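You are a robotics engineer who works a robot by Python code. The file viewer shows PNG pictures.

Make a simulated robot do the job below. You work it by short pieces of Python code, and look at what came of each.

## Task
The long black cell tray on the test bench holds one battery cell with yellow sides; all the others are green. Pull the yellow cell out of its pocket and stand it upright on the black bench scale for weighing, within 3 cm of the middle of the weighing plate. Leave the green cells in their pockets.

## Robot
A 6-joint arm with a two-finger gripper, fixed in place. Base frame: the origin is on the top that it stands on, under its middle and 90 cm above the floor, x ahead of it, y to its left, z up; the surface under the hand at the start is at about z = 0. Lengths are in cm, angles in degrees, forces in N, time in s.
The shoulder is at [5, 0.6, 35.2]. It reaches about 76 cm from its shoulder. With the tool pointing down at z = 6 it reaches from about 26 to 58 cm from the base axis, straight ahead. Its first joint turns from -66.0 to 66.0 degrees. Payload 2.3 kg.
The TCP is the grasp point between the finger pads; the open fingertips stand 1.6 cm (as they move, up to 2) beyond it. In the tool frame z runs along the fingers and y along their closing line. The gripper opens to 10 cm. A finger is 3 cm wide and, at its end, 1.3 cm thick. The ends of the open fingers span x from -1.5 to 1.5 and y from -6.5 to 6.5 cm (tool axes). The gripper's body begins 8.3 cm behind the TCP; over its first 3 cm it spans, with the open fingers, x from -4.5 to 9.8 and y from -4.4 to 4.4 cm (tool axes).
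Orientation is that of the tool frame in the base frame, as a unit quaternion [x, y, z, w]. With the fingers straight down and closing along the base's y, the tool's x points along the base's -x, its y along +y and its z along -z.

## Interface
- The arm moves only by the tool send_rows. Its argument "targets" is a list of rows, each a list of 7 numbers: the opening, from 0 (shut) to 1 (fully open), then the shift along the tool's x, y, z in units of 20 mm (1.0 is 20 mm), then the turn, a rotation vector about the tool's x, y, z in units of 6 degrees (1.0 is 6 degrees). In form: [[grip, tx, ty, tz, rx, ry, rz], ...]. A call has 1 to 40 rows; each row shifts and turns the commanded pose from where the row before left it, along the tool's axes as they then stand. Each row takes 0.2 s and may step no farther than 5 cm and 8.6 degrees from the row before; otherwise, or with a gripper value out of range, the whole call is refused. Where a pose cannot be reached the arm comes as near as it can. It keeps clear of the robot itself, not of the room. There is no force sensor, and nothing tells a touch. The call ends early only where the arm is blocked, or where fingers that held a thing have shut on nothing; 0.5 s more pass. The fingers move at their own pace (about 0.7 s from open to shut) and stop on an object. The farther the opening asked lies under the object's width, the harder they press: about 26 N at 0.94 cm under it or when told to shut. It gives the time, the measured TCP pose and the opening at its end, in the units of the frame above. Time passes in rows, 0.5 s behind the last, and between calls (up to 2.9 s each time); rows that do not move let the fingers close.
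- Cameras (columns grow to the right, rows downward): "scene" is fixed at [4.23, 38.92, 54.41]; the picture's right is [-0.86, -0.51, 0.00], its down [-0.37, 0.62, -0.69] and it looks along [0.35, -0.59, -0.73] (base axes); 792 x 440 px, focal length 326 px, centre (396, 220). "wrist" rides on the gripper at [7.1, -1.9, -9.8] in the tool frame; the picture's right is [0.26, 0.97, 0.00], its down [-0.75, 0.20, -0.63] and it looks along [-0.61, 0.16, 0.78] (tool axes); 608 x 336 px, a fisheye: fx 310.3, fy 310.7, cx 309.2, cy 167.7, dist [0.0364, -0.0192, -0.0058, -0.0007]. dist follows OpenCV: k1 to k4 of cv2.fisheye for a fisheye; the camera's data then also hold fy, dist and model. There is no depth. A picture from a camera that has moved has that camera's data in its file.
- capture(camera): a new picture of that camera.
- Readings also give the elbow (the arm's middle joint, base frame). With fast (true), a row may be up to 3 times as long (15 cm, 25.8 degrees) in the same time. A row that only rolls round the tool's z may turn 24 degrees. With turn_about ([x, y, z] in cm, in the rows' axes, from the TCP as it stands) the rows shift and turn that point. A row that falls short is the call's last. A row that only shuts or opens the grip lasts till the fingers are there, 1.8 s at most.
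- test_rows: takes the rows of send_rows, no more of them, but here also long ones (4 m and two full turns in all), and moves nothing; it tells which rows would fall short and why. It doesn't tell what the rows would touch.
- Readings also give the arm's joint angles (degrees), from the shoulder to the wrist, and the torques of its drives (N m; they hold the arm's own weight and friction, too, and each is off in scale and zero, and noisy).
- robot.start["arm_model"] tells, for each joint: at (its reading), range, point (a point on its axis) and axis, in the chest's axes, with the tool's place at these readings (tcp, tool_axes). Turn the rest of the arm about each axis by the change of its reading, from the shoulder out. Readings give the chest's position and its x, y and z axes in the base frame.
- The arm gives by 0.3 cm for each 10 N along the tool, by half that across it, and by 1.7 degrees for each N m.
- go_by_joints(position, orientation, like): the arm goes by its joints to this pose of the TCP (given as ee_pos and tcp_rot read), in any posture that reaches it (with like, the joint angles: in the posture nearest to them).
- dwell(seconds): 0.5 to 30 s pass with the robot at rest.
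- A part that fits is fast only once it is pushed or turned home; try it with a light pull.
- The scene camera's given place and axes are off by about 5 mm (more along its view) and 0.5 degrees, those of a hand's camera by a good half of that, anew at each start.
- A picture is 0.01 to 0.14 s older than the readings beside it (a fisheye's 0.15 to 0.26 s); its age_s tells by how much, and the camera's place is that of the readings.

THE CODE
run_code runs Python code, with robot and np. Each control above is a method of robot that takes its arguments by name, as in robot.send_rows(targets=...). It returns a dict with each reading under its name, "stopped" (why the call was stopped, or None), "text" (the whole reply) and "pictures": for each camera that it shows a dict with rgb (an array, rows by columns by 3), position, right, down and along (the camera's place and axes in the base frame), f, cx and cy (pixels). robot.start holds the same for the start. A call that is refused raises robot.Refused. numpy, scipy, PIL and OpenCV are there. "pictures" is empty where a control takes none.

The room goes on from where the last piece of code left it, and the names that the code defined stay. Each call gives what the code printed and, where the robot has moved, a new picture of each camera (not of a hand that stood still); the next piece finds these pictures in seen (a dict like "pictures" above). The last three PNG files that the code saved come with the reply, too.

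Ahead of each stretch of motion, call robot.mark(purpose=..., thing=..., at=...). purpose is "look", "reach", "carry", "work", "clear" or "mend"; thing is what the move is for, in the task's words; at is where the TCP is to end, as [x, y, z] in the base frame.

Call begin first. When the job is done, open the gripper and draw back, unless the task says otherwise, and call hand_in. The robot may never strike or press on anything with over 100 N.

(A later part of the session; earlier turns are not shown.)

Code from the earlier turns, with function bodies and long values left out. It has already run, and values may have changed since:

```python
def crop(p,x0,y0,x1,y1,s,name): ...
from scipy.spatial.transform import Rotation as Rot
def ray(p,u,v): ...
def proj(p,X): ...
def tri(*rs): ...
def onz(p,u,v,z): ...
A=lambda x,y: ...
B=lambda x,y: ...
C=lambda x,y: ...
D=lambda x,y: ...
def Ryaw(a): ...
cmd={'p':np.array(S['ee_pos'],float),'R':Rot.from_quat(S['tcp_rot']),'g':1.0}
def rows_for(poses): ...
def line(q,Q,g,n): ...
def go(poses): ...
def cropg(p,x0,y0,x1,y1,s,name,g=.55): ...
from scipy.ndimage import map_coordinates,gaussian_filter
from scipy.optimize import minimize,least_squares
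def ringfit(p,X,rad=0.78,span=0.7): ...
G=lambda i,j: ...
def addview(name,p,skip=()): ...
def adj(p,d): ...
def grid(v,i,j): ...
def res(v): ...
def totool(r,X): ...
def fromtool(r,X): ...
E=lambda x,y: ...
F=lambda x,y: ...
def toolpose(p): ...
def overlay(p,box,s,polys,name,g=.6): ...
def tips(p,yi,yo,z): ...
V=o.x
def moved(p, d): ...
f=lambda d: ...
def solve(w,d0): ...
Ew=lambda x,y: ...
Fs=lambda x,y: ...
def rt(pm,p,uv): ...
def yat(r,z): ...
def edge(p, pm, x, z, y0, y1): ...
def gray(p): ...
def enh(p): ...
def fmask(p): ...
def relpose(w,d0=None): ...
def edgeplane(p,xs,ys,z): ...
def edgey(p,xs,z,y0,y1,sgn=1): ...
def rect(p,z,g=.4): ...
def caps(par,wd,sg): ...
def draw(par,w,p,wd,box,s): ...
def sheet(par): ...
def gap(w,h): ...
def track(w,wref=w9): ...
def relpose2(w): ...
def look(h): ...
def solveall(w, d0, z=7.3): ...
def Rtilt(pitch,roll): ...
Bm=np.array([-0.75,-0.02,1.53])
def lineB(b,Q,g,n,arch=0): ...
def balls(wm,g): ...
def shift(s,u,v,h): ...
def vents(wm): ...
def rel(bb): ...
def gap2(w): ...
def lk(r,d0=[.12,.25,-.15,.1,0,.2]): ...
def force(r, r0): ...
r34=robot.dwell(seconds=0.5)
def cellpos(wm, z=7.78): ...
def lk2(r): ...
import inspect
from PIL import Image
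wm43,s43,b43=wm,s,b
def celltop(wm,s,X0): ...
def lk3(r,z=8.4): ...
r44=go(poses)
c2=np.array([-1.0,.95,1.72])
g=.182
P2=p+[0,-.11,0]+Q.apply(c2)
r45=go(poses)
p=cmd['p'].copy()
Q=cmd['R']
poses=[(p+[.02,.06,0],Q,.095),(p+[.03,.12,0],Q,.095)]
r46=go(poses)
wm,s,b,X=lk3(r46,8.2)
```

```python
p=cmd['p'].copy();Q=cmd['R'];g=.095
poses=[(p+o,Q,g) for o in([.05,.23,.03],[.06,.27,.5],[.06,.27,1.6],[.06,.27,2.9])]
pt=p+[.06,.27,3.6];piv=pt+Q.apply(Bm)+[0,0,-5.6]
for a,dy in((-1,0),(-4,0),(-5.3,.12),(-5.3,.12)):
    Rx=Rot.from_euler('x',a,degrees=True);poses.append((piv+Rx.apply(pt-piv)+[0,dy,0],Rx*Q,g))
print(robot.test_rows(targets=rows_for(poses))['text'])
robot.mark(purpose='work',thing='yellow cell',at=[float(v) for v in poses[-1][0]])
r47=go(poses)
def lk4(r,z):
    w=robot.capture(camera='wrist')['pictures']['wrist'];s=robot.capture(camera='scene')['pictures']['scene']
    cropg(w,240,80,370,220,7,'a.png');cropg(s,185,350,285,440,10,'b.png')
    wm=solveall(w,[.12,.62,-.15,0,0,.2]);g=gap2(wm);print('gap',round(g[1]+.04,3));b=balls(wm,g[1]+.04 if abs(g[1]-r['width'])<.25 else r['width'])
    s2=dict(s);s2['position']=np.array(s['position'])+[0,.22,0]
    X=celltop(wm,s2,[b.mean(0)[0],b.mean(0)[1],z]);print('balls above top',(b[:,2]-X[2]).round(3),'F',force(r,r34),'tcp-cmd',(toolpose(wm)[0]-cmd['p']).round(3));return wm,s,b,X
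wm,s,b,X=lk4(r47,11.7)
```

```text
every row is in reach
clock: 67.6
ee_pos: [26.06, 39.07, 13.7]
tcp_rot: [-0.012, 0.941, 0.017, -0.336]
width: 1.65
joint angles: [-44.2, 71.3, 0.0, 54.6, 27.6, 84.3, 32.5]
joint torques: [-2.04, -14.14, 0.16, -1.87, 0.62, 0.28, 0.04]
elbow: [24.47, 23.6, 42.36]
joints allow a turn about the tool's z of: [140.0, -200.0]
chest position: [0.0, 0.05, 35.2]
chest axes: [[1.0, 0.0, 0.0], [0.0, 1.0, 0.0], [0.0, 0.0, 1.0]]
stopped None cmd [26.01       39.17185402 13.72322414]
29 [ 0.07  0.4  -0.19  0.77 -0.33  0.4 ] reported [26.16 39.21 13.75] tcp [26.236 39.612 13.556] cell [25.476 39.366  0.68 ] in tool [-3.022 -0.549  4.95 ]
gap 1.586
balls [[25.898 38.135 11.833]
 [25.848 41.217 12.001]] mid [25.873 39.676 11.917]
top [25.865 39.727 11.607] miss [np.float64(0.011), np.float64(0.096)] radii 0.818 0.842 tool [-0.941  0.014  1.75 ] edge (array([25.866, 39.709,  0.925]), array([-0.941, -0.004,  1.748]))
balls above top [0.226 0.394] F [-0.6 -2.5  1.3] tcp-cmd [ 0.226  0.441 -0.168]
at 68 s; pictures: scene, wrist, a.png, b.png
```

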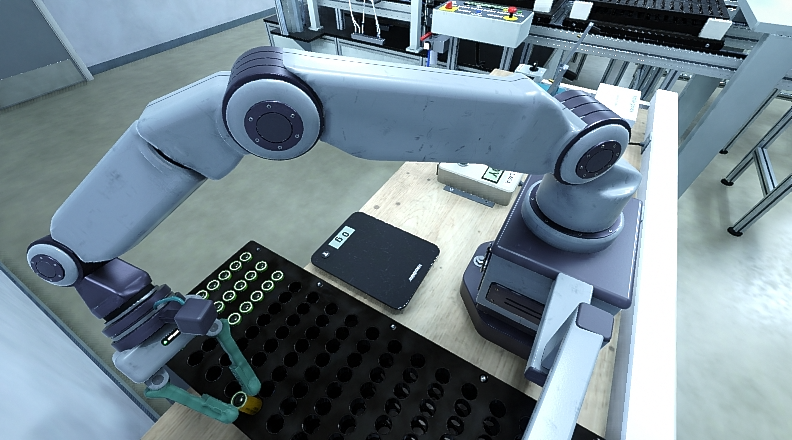

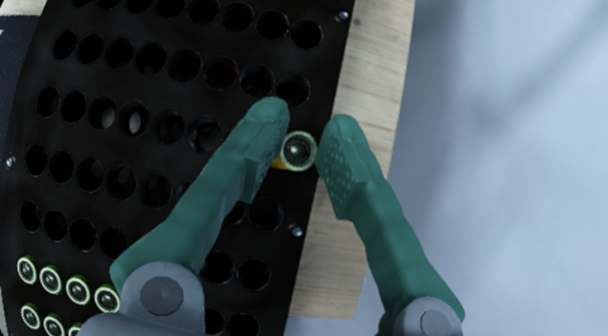

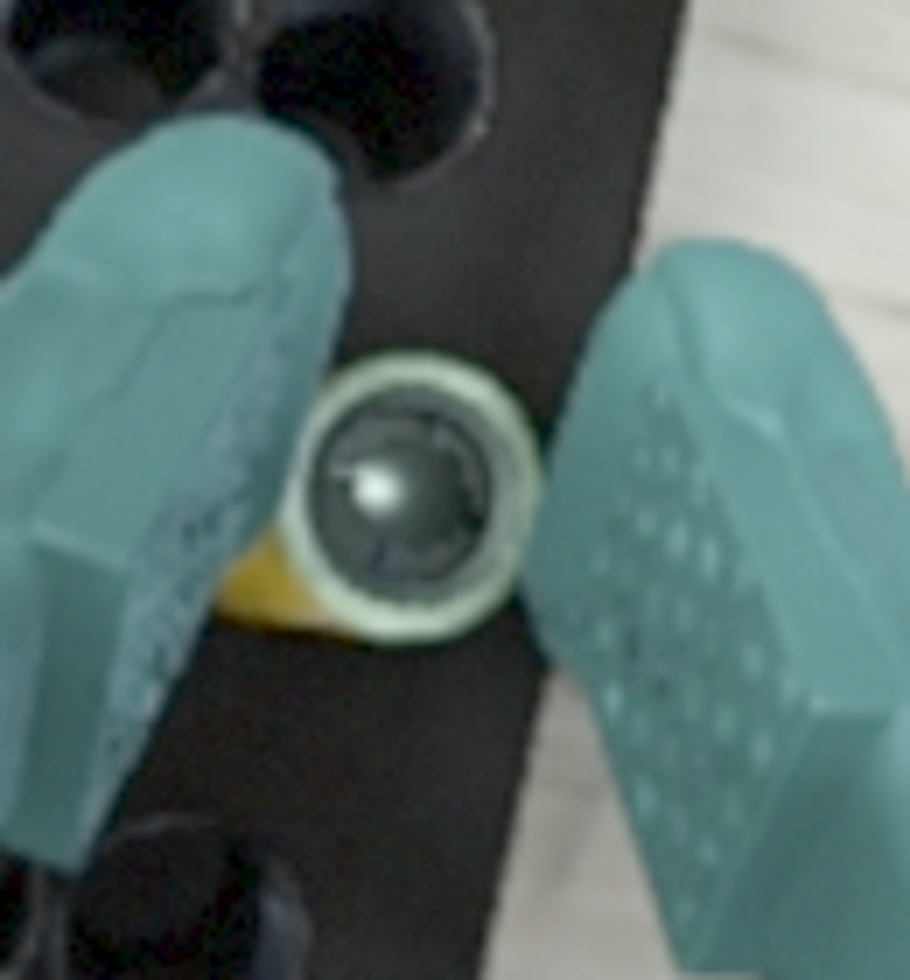

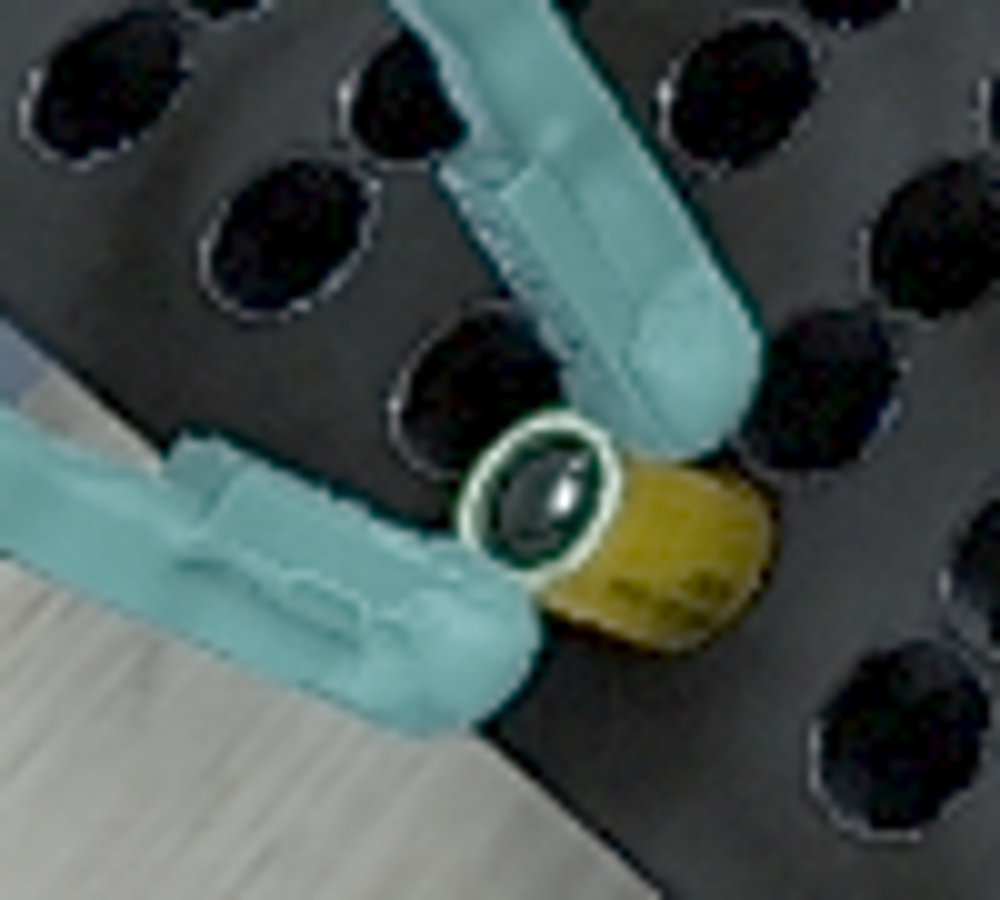

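```python
p=cmd['p'].copy();Q=cmd['R'];c1=np.array([-.85,-.95,1.6]);P1=p+Q.apply(c1);poses=[]
for dy,dz,ro,g in((.2,-.08,2.3,.095),(.24,-.14,2.3,.095),(.36,-.22,2.3,.17),(.38,-.45,.6,.17),(.35,-.8,-1.5,.17),(.33,-1.0,-3,.17),(.33,-1.0,-3,.17)):
    Qi=Rtilt(39,ro);poses.append((P1+[0,dy,dz]-Qi.apply(c1),Qi,g))
print(robot.test_rows(targets=rows_for(poses))['text'])
robot.mark(purpose='work',thing='yellow cell',at=[float(v) for v in poses[-1][0]])
r48=go(poses)
wm,s,b,X=lk4(r48,11.5)
```

```text
every row is in reach
clock: 69.2
ee_pos: [25.87, 39.62, 12.7]
tcp_rot: [0.004, 0.942, -0.026, -0.334]
width: 1.71
joint angles: [-46.0, 76.3, 0.0, 45.3, 24.8, 89.7, 39.2]
joint torques: [-1.83, -13.67, 0.08, -1.53, 0.37, 0.82, 0.04]
elbow: [24.09, 24.68, 39.69]
joints allow a turn about the tool's z of: [130.0, -210.0]
chest position: [0.0, 0.05, 35.2]
chest axes: [[1.0, 0.0, 0.0], [0.0, 1.0, 0.0], [0.0, 0.0, 1.0]]
stopped None cmd [26.01       39.66575796 12.63437525]
28 [ 0.19  0.41 -0.07  0.83 -0.    0.41] reported [25.96 39.84 12.66] tcp [26.15  40.249 12.595] cell [25.823 39.475  0.882] in tool [-2.776 -0.59   3.972]
gap 1.737
balls [[25.809 38.545 11.007]
 [25.754 41.779 10.888]] mid [25.782 40.162 10.948]
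top [25.922 40.926  9.396] miss [np.float64(0.021), np.float64(0.192)] radii 0.86 0.863 tool [-1.826  0.798  2.601] edge (array([25.916, 39.45 ,  0.901]), array([-1.837, -0.676,  2.663]))
balls above top [1.611 1.492] F [ 0.1 -0.3  0.1] tcp-cmd [ 0.14   0.583 -0.04 ]
at 69 s; pictures: scene, wrist, a.png, b.png
```

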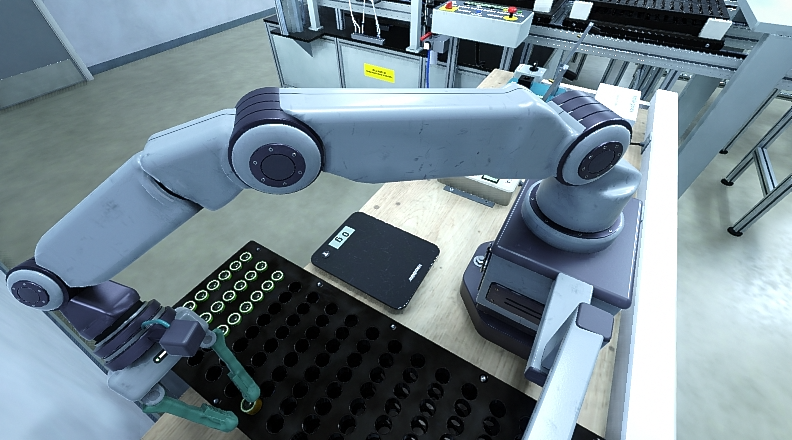

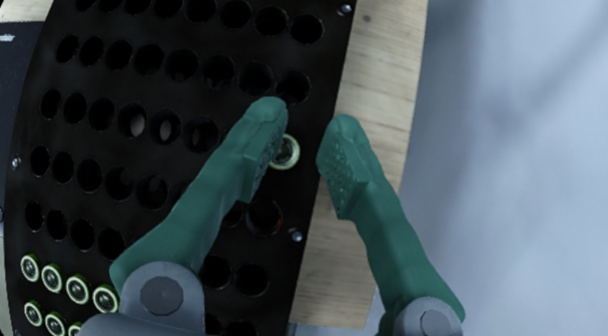

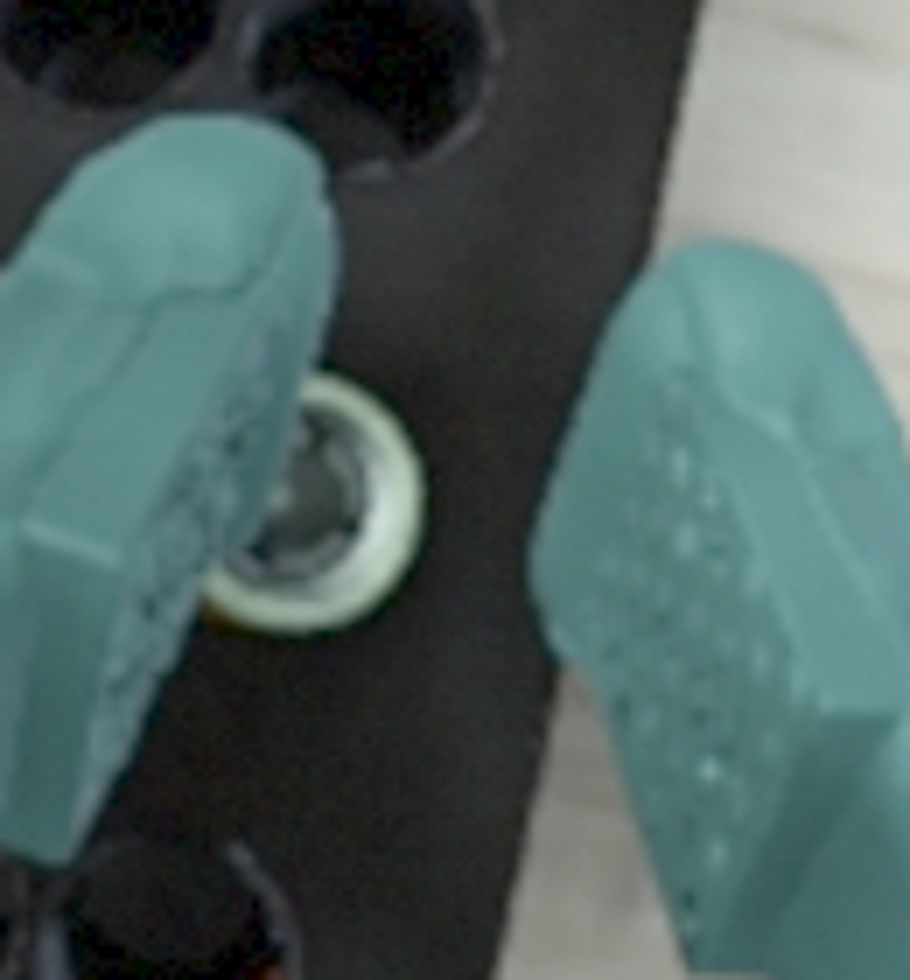

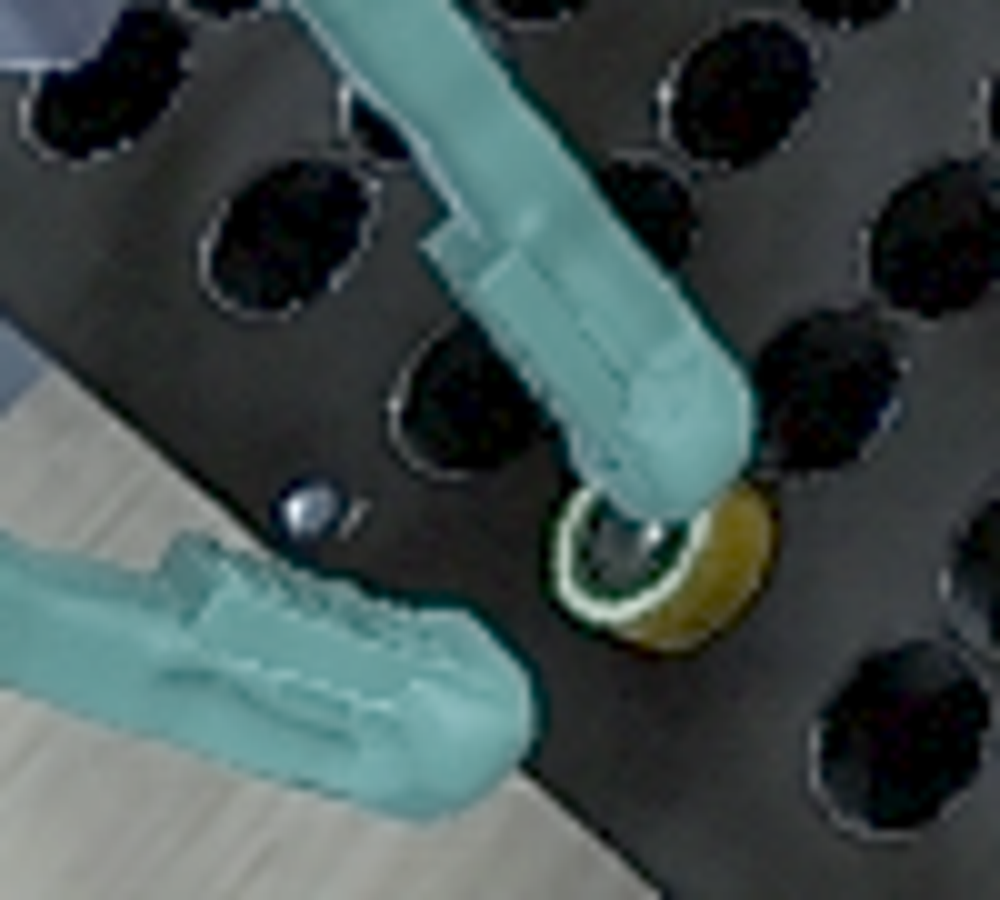

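```python
w48,s48=wm,s
wa=adj(wm,V[12:])
# tray shift seen by the scene camera
import cv2
def shift(a,b,box):
    x0,y0,x1,y1=box;A=(a['rgb'].mean(2)[y0:y1,x0:x1]**.5).astype('float32');B=(b['rgb'].mean(2)[y0:y1,x0:x1]**.5).astype('float32')
    M=cv2.findTransformECC(A,B,np.eye(2,3,dtype='float32'),cv2.MOTION_TRANSLATION,(3,100,1e-6),None,3)[1]
    sa=adj(a,V[6:12]);u=np.array([(x0+x1)/2,(y0+y1)/2])
    def P(uv):
        d=np.array(sa['along'])+(uv[0]-sa['cx'])/sa['f']*np.array(sa['right'])+(uv[1]-sa['cy'])/sa['f']*np.array(sa['down']);o=np.array(sa['position']);return o+d*(7.3-o[2])/d[2]
    return P(u).round(1),(P(u+M[:,2])-P(u)).round(3)
for box in((280,350,350,435),(420,380,490,435),(230,255,300,300)):print(shift(s43,s48,box))
sh=shift(s43,s48,(280,350,350,435))[1]
s2=dict(s48);s2['position']=np.array(s48['position'])-sh;sa=adj(s2,V[6:12])
gw=gaussian_filter(wm['rgb'].astype(float)[...,0],.6);gs=gaussian_filter(s48['rgb'].astype(float)[...,0],.5)
an=np.radians(np.arange(-5,186,5));ring=np.stack([np.cos(an),np.sin(an),-.075*np.sin(an)],1)
def f(v):return -sum(np.sqrt(map_coordinates(G,proj(c,v[:3]+v[3]*ring).T[::-1],order=3).clip(0)).mean() for c,G in((wa,gw),(sa,gs)))
o=minimize(f,[25.9,39.5,9.45,.84],method='Nelder-Mead',options={'initial_simplex':np.array([25.9,39.5,9.45,.84])+np.vstack([np.zeros(4),np.eye(4)*.06])});print(o.x.round(3))
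im=Image.open('b.png').convert('RGB');from PIL import ImageDraw
dr=ImageDraw.Draw(im)
for u in proj(sa,o.x[:3]+o.x[3]*ring):x,y=(u[0]+.5-185)*10,(u[1]+.5-350)*10;dr.ellipse([x-2,y-2,x+2,y+2],fill='red')
im.save('c.png')
```

```text
(array([20.1, 33.8,  7.3]), array([-0.027, -0.148,  0.   ]))
(array([ 3.5, 26. ,  7.3]), array([-0.03 , -0.108,  0.   ]))
(array([39.2, 24.4,  7.3]), array([-0.027, -0.176,  0.   ]))
[25.891 39.464  9.123  0.814]
at 69 s; pictures: c.png
```

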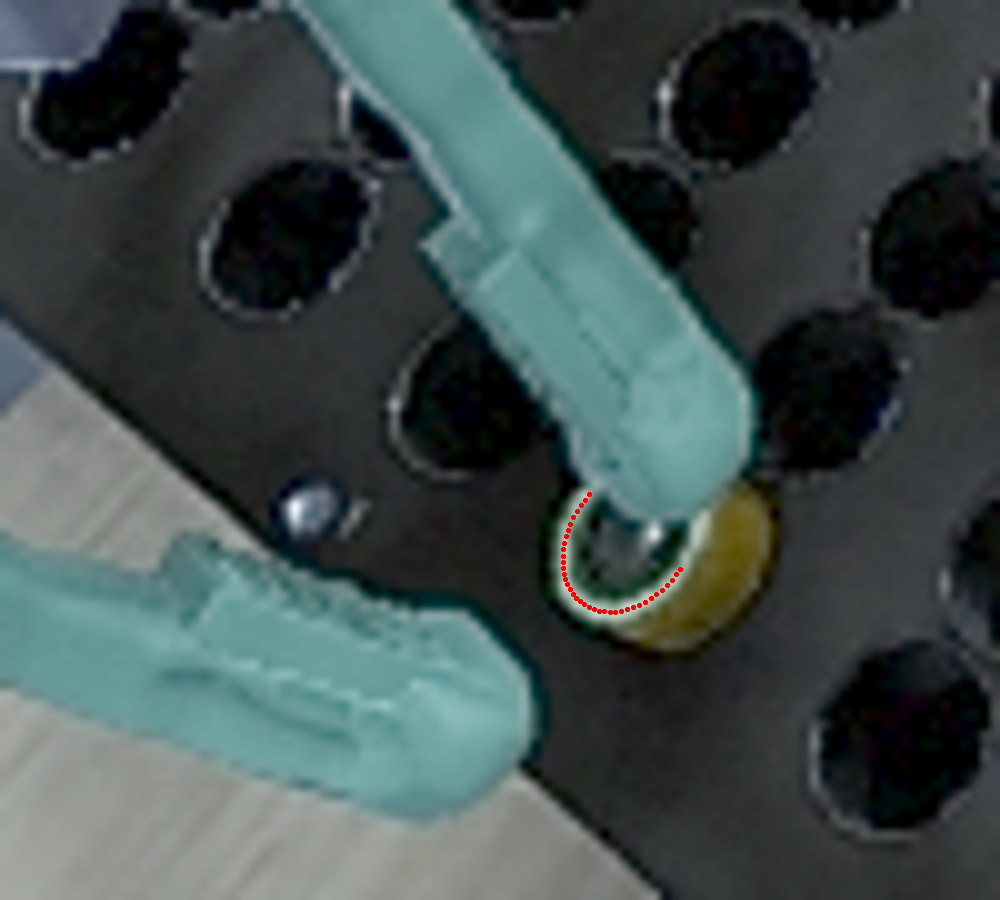

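```python
p=cmd['p'].copy();Q=cmd['R'];g=.32
poses=[(p+o,Q,g) for o in([.04,-.35,-.08],[.08,-.68,-.3],[.1,-.73,-.8],[.1,-.73,-1.55],[.1,-.73,-2.25],[.1,-.73,-2.58],[.1,-.73,-2.6])]
print(robot.test_rows(targets=rows_for(poses))['text'])
robot.mark(purpose='mend',thing='yellow cell',at=[float(v) for v in poses[-1][0]])
r49=go(poses)
def lk4(r,z):
    w=robot.capture(camera='wrist')['pictures']['wrist'];s=robot.capture(camera='scene')['pictures']['scene']
    cropg(w,240,80,370,220,7,'a.png');cropg(s,185,350,285,440,10,'b.png')
    wm=solveall(w,[.12,.55,-.15,0,0,.2]);g=gap2(wm);print('gap',round(g[1]+.04,3));b=balls(wm,g[1]+.04 if abs(g[1]-r['width'])<.25 and r['width']<2.7 else r['width'])
    s2=dict(s);s2['position']=np.array(s['position'])-sh
    X=celltop(wm,s2,[b.mean(0)[0],b.mean(0)[1],z]);print('balls above top',(b[:,2]-X[2]).round(3),'F',force(r,r34),'tcp-cmd',(toolpose(wm)[0]-cmd['p']).round(3));return wm,s,b,X
wm,s,b,X=lk4(r49,9.1)
```

```text
every row is in reach
clock: 70.7
ee_pos: [26.01, 38.85, 10.22]
tcp_rot: [0.003, 0.942, -0.025, -0.334]
width: 3.2
joint angles: [-45.3, 78.6, 0.0, 46.5, 24.6, 86.7, 37.2]
joint torques: [-1.39, -12.04, 0.26, -1.53, 0.17, 0.23, 0.08]
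elbow: [24.34, 24.78, 38.33]
joints allow a turn about the tool's z of: [130.0, -210.0]
chest position: [0.0, 0.05, 35.2]
chest axes: [[1.0, 0.0, 0.0], [0.0, 1.0, 0.0], [0.0, 0.0, 1.0]]
stopped None cmd [26.11       38.93575796 10.03437525]
27 [ 0.18  0.51 -0.17  0.17 -0.01  0.44] reported [26.04 38.97 10.16] tcp [26.216 39.479  9.984] cell [25.801 39.513  0.895] in tool [-1.057  0.142  1.967]
gap 1.74
balls [[25.838 37.025  8.382]
 [25.757 41.72   8.165]] mid [25.797 39.372  8.274]
top [25.892 39.412  9.12 ] miss [np.float64(0.002), np.float64(0.021)] radii 0.814 0.822 tool [-0.292 -0.022  0.878] edge (array([25.903, 39.414,  0.92 ]), array([-0.301, -0.02 ,  0.871]))
balls above top [-0.738 -0.955] F [-0.9 -0.9  3.3] tcp-cmd [ 0.106  0.543 -0.05 ]
at 71 s; pictures: scene, wrist, a.png, b.png
```

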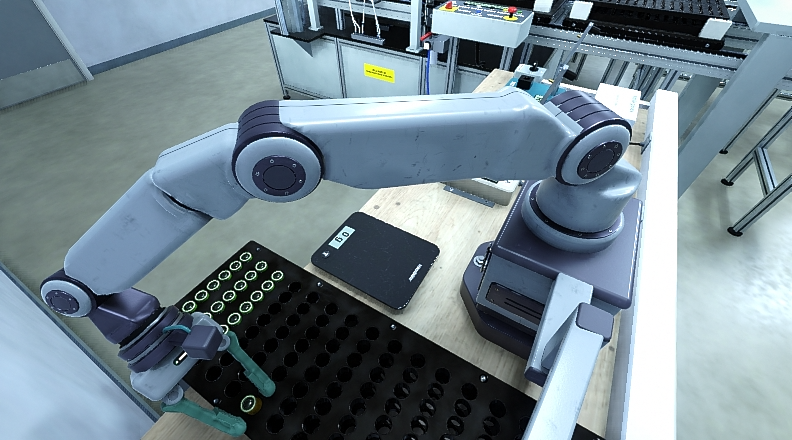

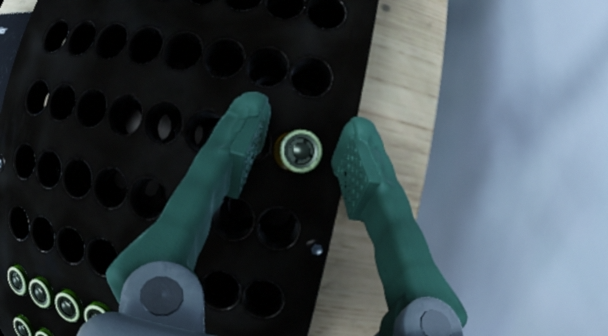

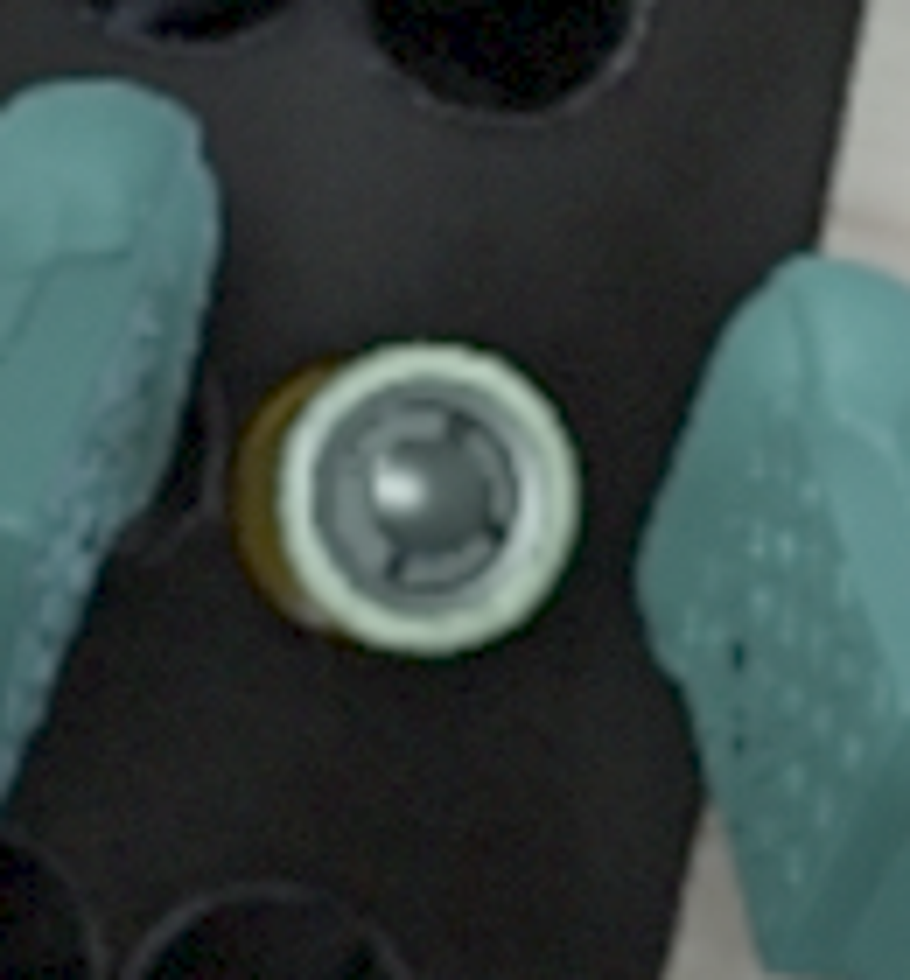

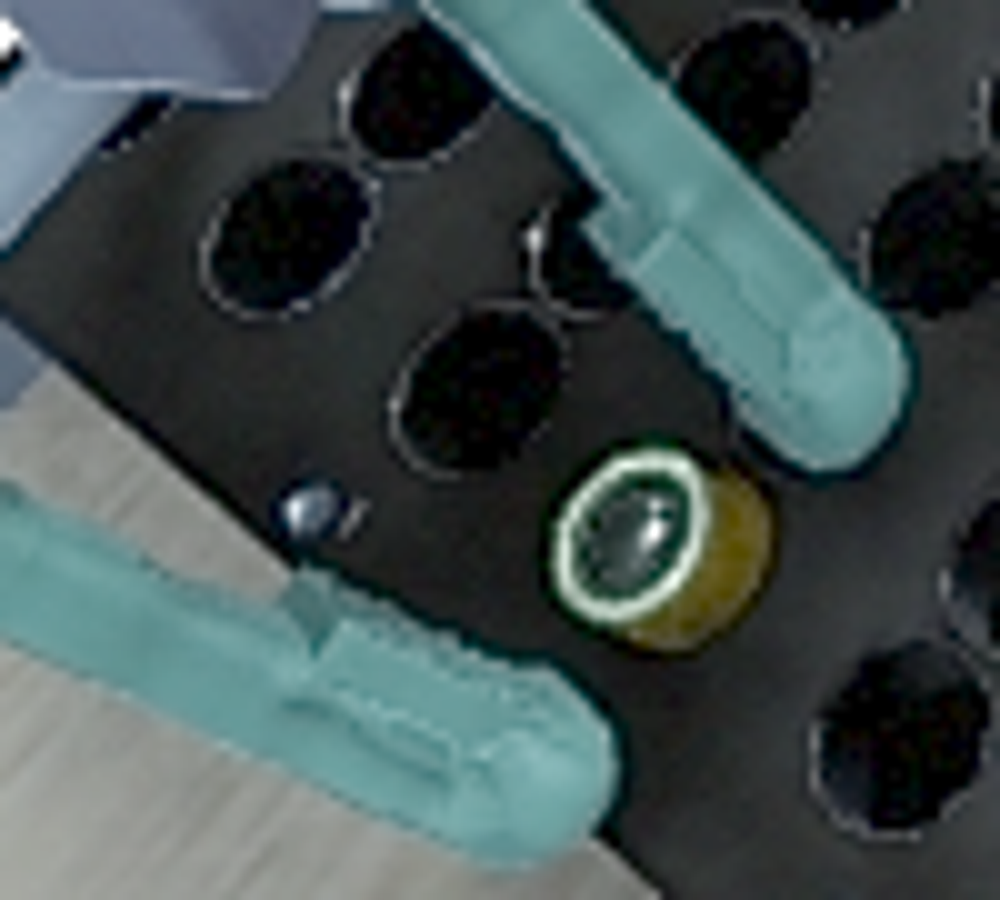

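```python
p=cmd['p'].copy();Q=cmd['R']
poses=[(p+[.09,.13,.1],Q,.27),(p+[.09,.13,.1],Q,.27),(p+[.09,.13,.1],Q,0.)]
robot.mark(purpose='reach',thing='yellow cell',at=[float(v) for v in poses[-1][0]])
r50=go(poses)
wm,s,b,X=lk4(r50,9.1)
```

```text
clock: 71.7
ee_pos: [26.1, 38.83, 10.05]
tcp_rot: [0.006, 0.942, -0.027, -0.335]
width: 1.85
joint angles: [-45.3, 79.3, 0.0, 45.1, 24.6, 87.7, 37.8]
joint torques: [-2.37, -14.41, 0.15, -2.42, 0.73, -0.31, 0.06]
elbow: [24.26, 24.65, 38.22]
joints allow a turn about the tool's z of: [130.0, -210.0]
chest position: [0.0, 0.05, 35.2]
chest axes: [[1.0, 0.0, 0.0], [0.0, 1.0, 0.0], [0.0, 0.0, 1.0]]
stopped None cmd [26.2        39.06575796 10.13437525]
27 [ 0.13  0.41 -0.28  0.36 -0.06  0.31] reported [26.17 39.13 10.2 ] tcp [26.298 39.537  9.923] cell [25.799 39.547  0.887] in tool [-0.961  0.12   1.969]
gap 1.735
balls [[25.942 37.817  8.357]
 [25.906 41.048  8.199]] mid [25.924 39.432  8.278]
top [25.903 39.451  9.135] miss [np.float64(0.004), np.float64(0.035)] radii 0.806 0.831 tool [-0.193 -0.043  0.862] edge (array([25.909, 39.466,  0.912]), array([-0.196, -0.028,  0.858]))
balls above top [-0.778 -0.936] F [-1.5 -4.4  2.7] tcp-cmd [ 0.098  0.471 -0.212]
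at 72 s; pictures: scene, wrist, a.png, b.png
```

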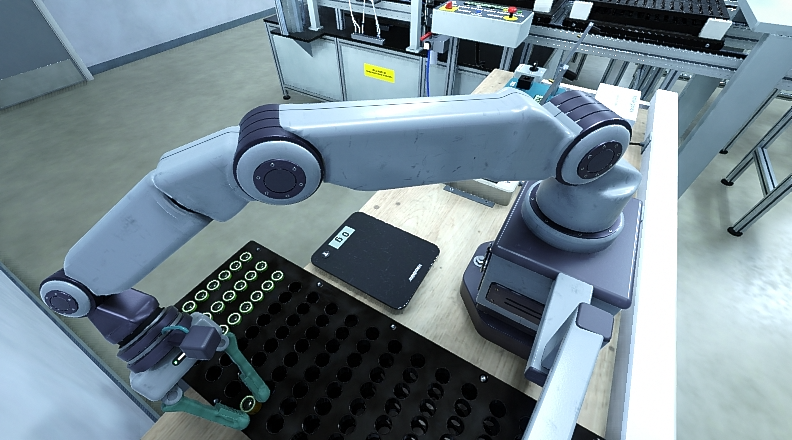

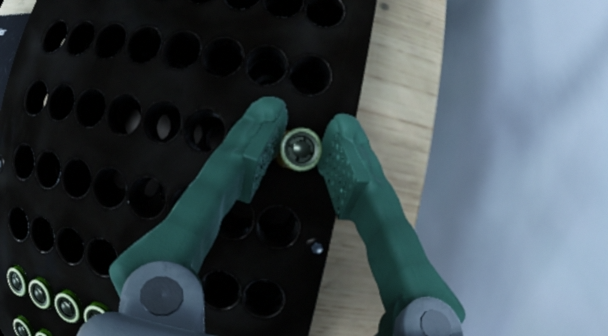

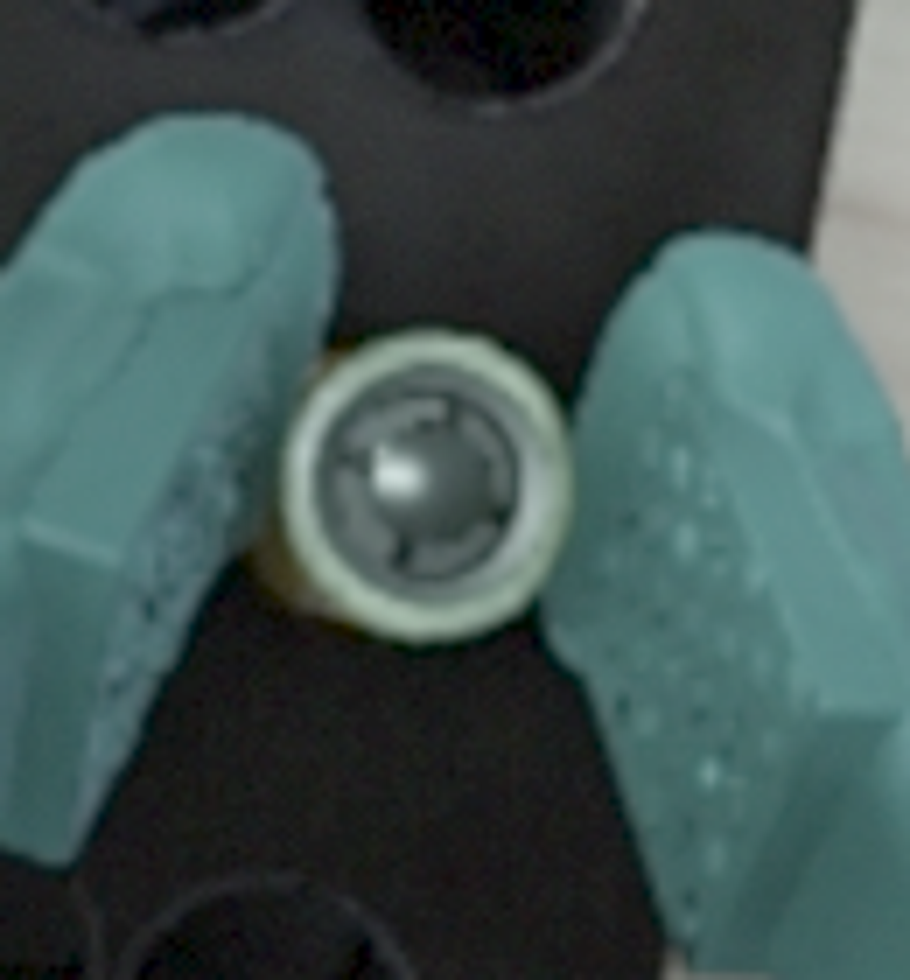

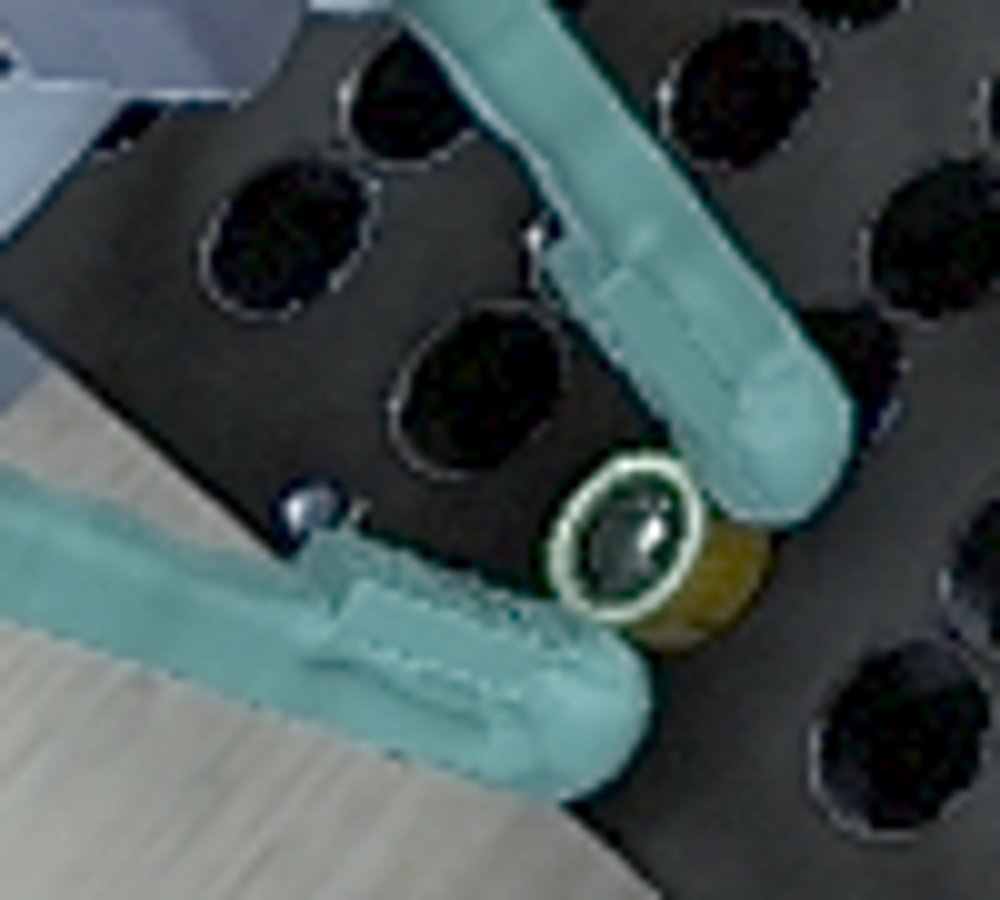

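```python
w50=wm
p=cmd['p'].copy();Q=cmd['R'];g=0.
pt=p+[-.05,-.15,0];piv=pt+Q.apply(Bm)+[0,-.1,-2.0];poses=[]
for a,dz in((0,.15),(1.2,.55),(2.5,1.2),(3,2.1),(3,3.2),(3,4.4),(3,5.6),(3,6.7),(3,7.4),(3,7.6)):
    Rx=Rot.from_euler('x',a,degrees=True);q=pt+dz*np.array([0,np.sin(np.radians(3)),1])
    poses.append((piv+Rx.apply(q-piv),Rx*Q,g))
print([x[0].round(2) for x in poses])
print(robot.test_rows(targets=rows_for(poses))['text'])
robot.mark(purpose='work',thing='yellow cell',at=[float(v) for v in poses[-1][0]])
r51=go(poses)
w=robot.capture(camera='wrist')['pictures']['wrist'];s=robot.capture(camera='scene')['pictures']['scene']
cropg(w,240,80,370,220,7,'a.png');cropg(s,160,350,280,440,9,'b.png')
wm=solveall(w,[.12,.5,-.15,0,0,.2]);b=balls(wm,gap2(wm)[1]+.04);print(gap2(wm))
s2=dict(s);s2['position']=np.array(s['position'])-sh
X=celltop(wm,s2,b.mean(0)+[0,0,.85]);print(shift(s43,s,(280,350,350,435)))
```

```text
[array([26.15, 38.92, 10.28]), array([26.15, 38.86, 10.69]), array([26.15, 38.77, 11.34]), array([26.15, 38.72, 12.24]), array([26.15, 38.72, 13.34]), array([26.15, 38.72, 14.55]), array([26.15, 38.72, 15.75]), array([26.15, 38.72, 16.85]), array([26.15, 38.72, 17.55]), array([26.15, 38.72, 17.75])]
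every row is in reach
clock: 74.0
ee_pos: [26.02, 38.82, 17.72]
tcp_rot: [-0.003, 0.942, -0.002, -0.336]
width: 1.85
joint angles: [-44.5, 66.7, 0.0, 54.3, 26.0, 89.4, 36.7]
joint torques: [-1.79, -13.24, 0.14, -1.82, 0.39, 1.0, 0.04]
elbow: [23.75, 23.32, 44.41]
joints allow a turn about the tool's z of: [130.0, -200.0]
chest position: [0.0, 0.05, 35.2]
chest axes: [[1.0, 0.0, 0.0], [0.0, 1.0, 0.0], [0.0, 0.0, 1.0]]
stopped None cmd [26.15       38.72350005 17.75059227]
36 [ 0.29  0.52 -0.26  0.13  0.13  0.31] reported [26.14 38.86 17.79] tcp [26.429 39.38  17.528] cell [25.418 39.179  0.841] in tool [-5.37  -0.185  8.192]
balls [[26.074 37.751 15.883]
 [26.037 40.96  15.881]] mid [26.056 39.355 15.882]
(array([-0.843,  0.825]), np.float64(1.669))
top [26.031 39.329 16.684] miss [np.float64(0.001), np.float64(0.005)] radii 0.805 0.824 tool [-0.224 -0.046  0.906] edge (array([26.041, 39.357,  0.915]), array([-0.232, -0.019,  0.9  ]))
(array([20.1, 33.8,  7.3]), array([-0.024, -0.139,  0.   ]))
at 74 s; pictures: scene, wrist, a.png, b.png
```

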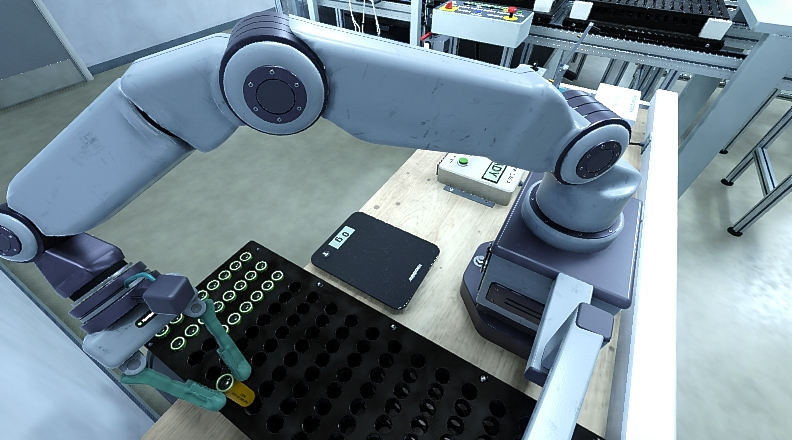

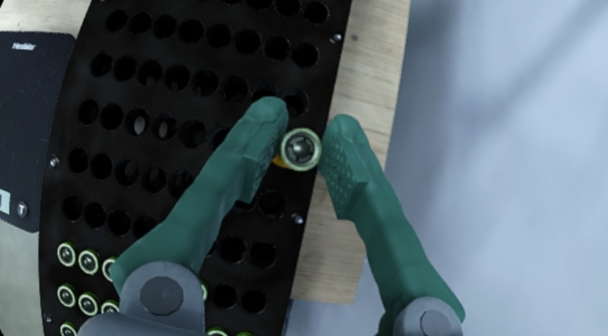

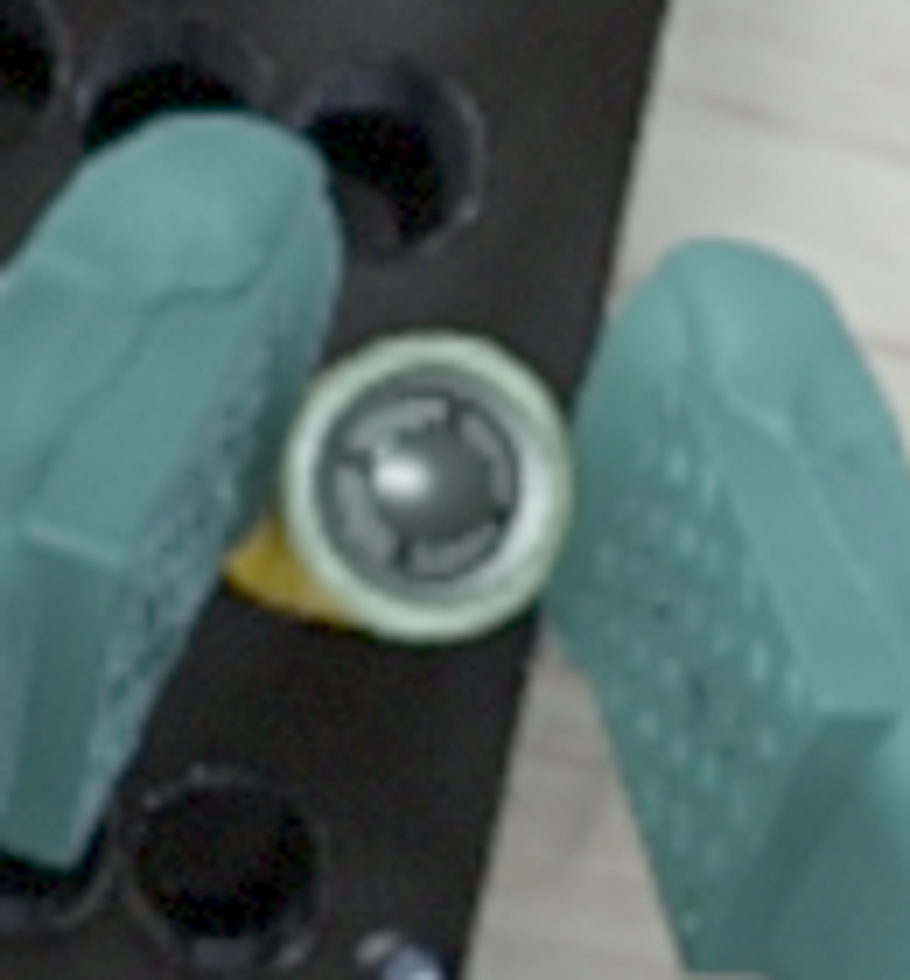

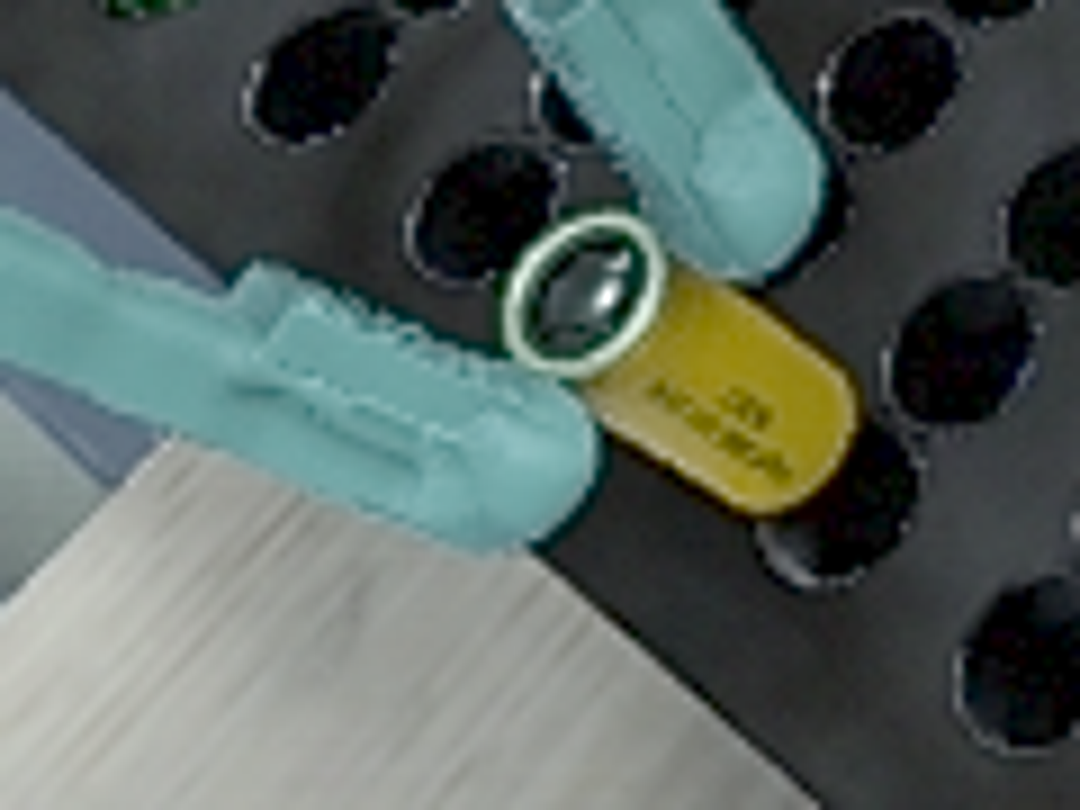

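```python
w51,s51=wm,s
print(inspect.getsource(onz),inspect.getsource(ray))
def yel(c):
    a=c['rgb'].astype(float);return gaussian_filter((a[...,0]-a[...,2]),.5)
def fitbottom(cams,top,L0=6.8,r0=1.0):
    v=np.array([top[0],top[1],top[2]-L0,r0])
    for it in range(3):
        obs=[]
        for c,angs in cams:
            Y=yel(c)
            for a in np.radians(angs):
                rr=np.linspace(v[3]-.45,v[3]+.45,60);u=proj(c,v[:3]+np.outer(rr,[np.cos(a),np.sin(a),0]));y=map_coordinates(Y,u.T[::-1],order=3)
                obs.append((c,u[np.argmin(np.gradient(gaussian_filter(y,2)))]))
        def res(v):
            o=[]
            for c,u in obs:
                P,d=ray(c,*u);Z=P+d*(v[2]-P[2])/d[2];o.append(np.hypot(*(Z[:2]-v[:2]))-v[3])
            return np.r_[o,(v[3]-r0)*1]
        o=least_squares(res,v,loss='soft_l1',f_scale=.02);v=o.x
    return v.round(3),np.abs(o.fun).mean().round(3)
sa=adj(s2,V[6:12]);wa=adj(wm,V[12:])
for r0 in(.93,1.04):print(fitbottom([(sa,np.arange(100,261,8)),(wa,np.arange(-50,-5,5))],X,r0=r0),X)
cropg(s,300,200,450,325,7,'a.png');cropg(w,0,20,110,245,4,'b.png')
```

```text
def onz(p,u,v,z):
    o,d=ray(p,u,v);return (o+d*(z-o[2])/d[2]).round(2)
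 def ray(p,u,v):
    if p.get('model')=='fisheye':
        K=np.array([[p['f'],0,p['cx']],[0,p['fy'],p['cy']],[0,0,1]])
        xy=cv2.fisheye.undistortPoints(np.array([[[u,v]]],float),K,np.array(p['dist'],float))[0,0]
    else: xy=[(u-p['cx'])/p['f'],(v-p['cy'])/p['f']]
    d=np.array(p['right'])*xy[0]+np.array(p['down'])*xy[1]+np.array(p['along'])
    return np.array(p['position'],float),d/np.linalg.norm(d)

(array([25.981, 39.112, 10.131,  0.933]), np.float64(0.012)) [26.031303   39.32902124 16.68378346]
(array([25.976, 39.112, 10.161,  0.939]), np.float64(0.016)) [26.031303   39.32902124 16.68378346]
at 74 s; pictures: a.png, b.png
```

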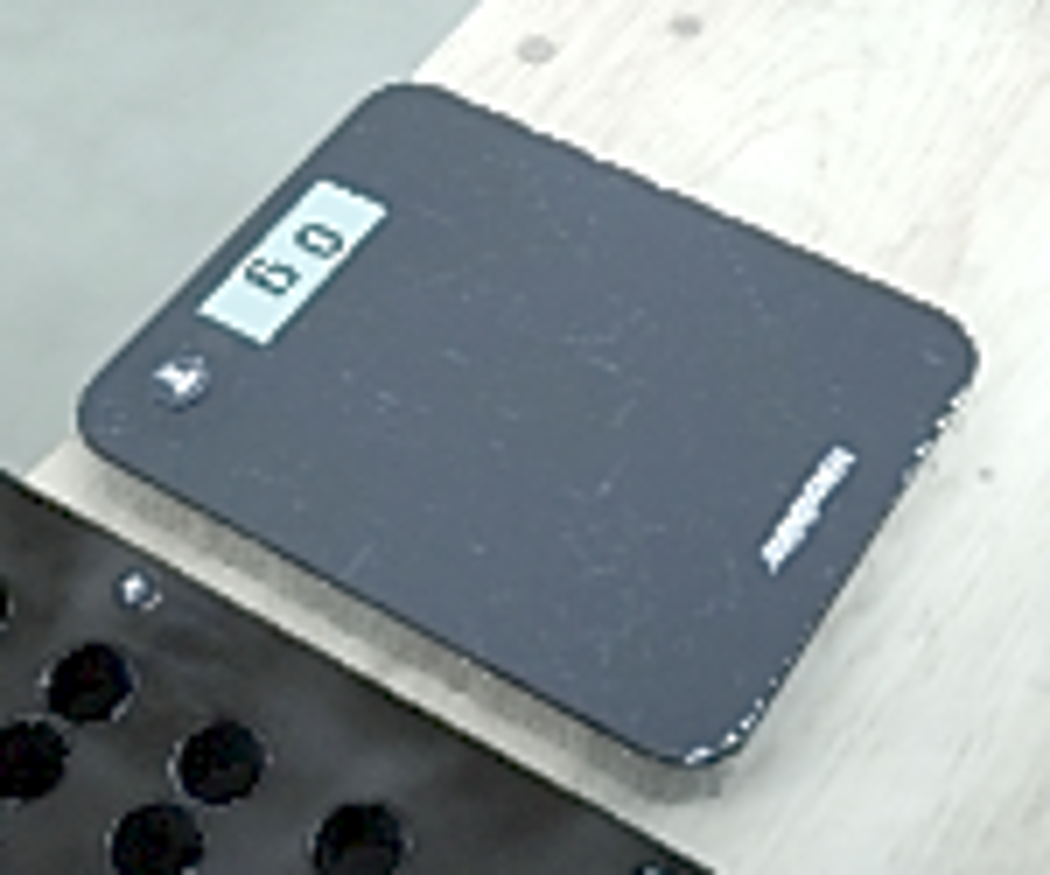

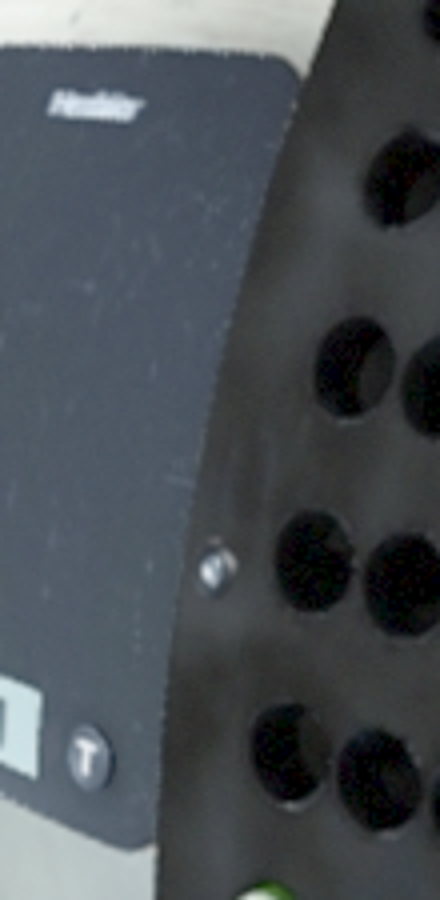

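```python
p=cmd['p'].copy();tgt=np.array([28.3,6.4,10.8]);N=19;poses=[]
ss=lambda t:(lambda u:u*u*(3-2*u))(np.clip(t,0,1))
for i in range(1,N+1):
    a=ss(i/16);zz=ss((i-8.5)/(N-8.5))
    poses.append((np.r_[p[:2]+(tgt[:2]-p[:2])*a,p[2]+(tgt[2]-p[2])*zz],Rtilt(39-.5*a,2*a),0.))
print(np.array([x[0] for x in poses]).round(1))
tr=robot.test_rows(targets=rows_for(poses))['text'];print(tr)
if 'every row is in reach' in tr:
    robot.mark(purpose='carry',thing='yellow cell',at=[28.3,6.4,9.4])
    r52=go(poses)
    w=robot.capture(camera='wrist')['pictures']['wrist'];s=robot.capture(camera='scene')['pictures']['scene']
    cropg(w,240,80,370,220,7,'a.png');cropg(s,300,190,450,325,7,'b.png')
```

```text
[[26.2 38.4 17.8]
 [26.2 37.3 17.8]
 [26.3 35.7 17.8]
 [26.5 33.7 17.8]
 [26.6 31.2 17.8]
 [26.8 28.5 17.8]
 [27.  25.6 17.8]
 [27.2 22.6 17.8]
 [27.4 19.5 17.7]
 [27.6 16.6 17.4]
 [27.8 13.9 16.8]
 [28.  11.5 15.9]
 [28.1  9.4 15. ]
 [28.2  7.8 14. ]
 [28.3  6.8 13.1]
 [28.3  6.4 12.2]
 [28.3  6.4 11.5]
 [28.3  6.4 11. ]
 [28.3  6.4 10.8]]
every row is in reach
clock: 78.1
ee_pos: [28.32, 6.55, 10.74]
tcp_rot: [-0.01, 0.944, 0.014, -0.331]
width: 1.85
joint angles: [-8.3, 56.8, 0.0, 103.0, 7.3, 58.6, 1.1]
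joint torques: [-1.57, -10.57, 0.06, -0.33, 0.1, 0.98, 0.01]
elbow: [30.75, 4.4, 49.21]
joints allow a turn about the tool's z of: [170.0, -170.0]
chest position: [0.0, 0.05, 35.2]
chest axes: [[1.0, 0.0, 0.0], [0.0, 1.0, 0.0], [0.0, 0.0, 1.0]]
stopped None cmd [28.3  6.4 10.8]
at 78 s; pictures: scene, wrist, a.png, b.png
```

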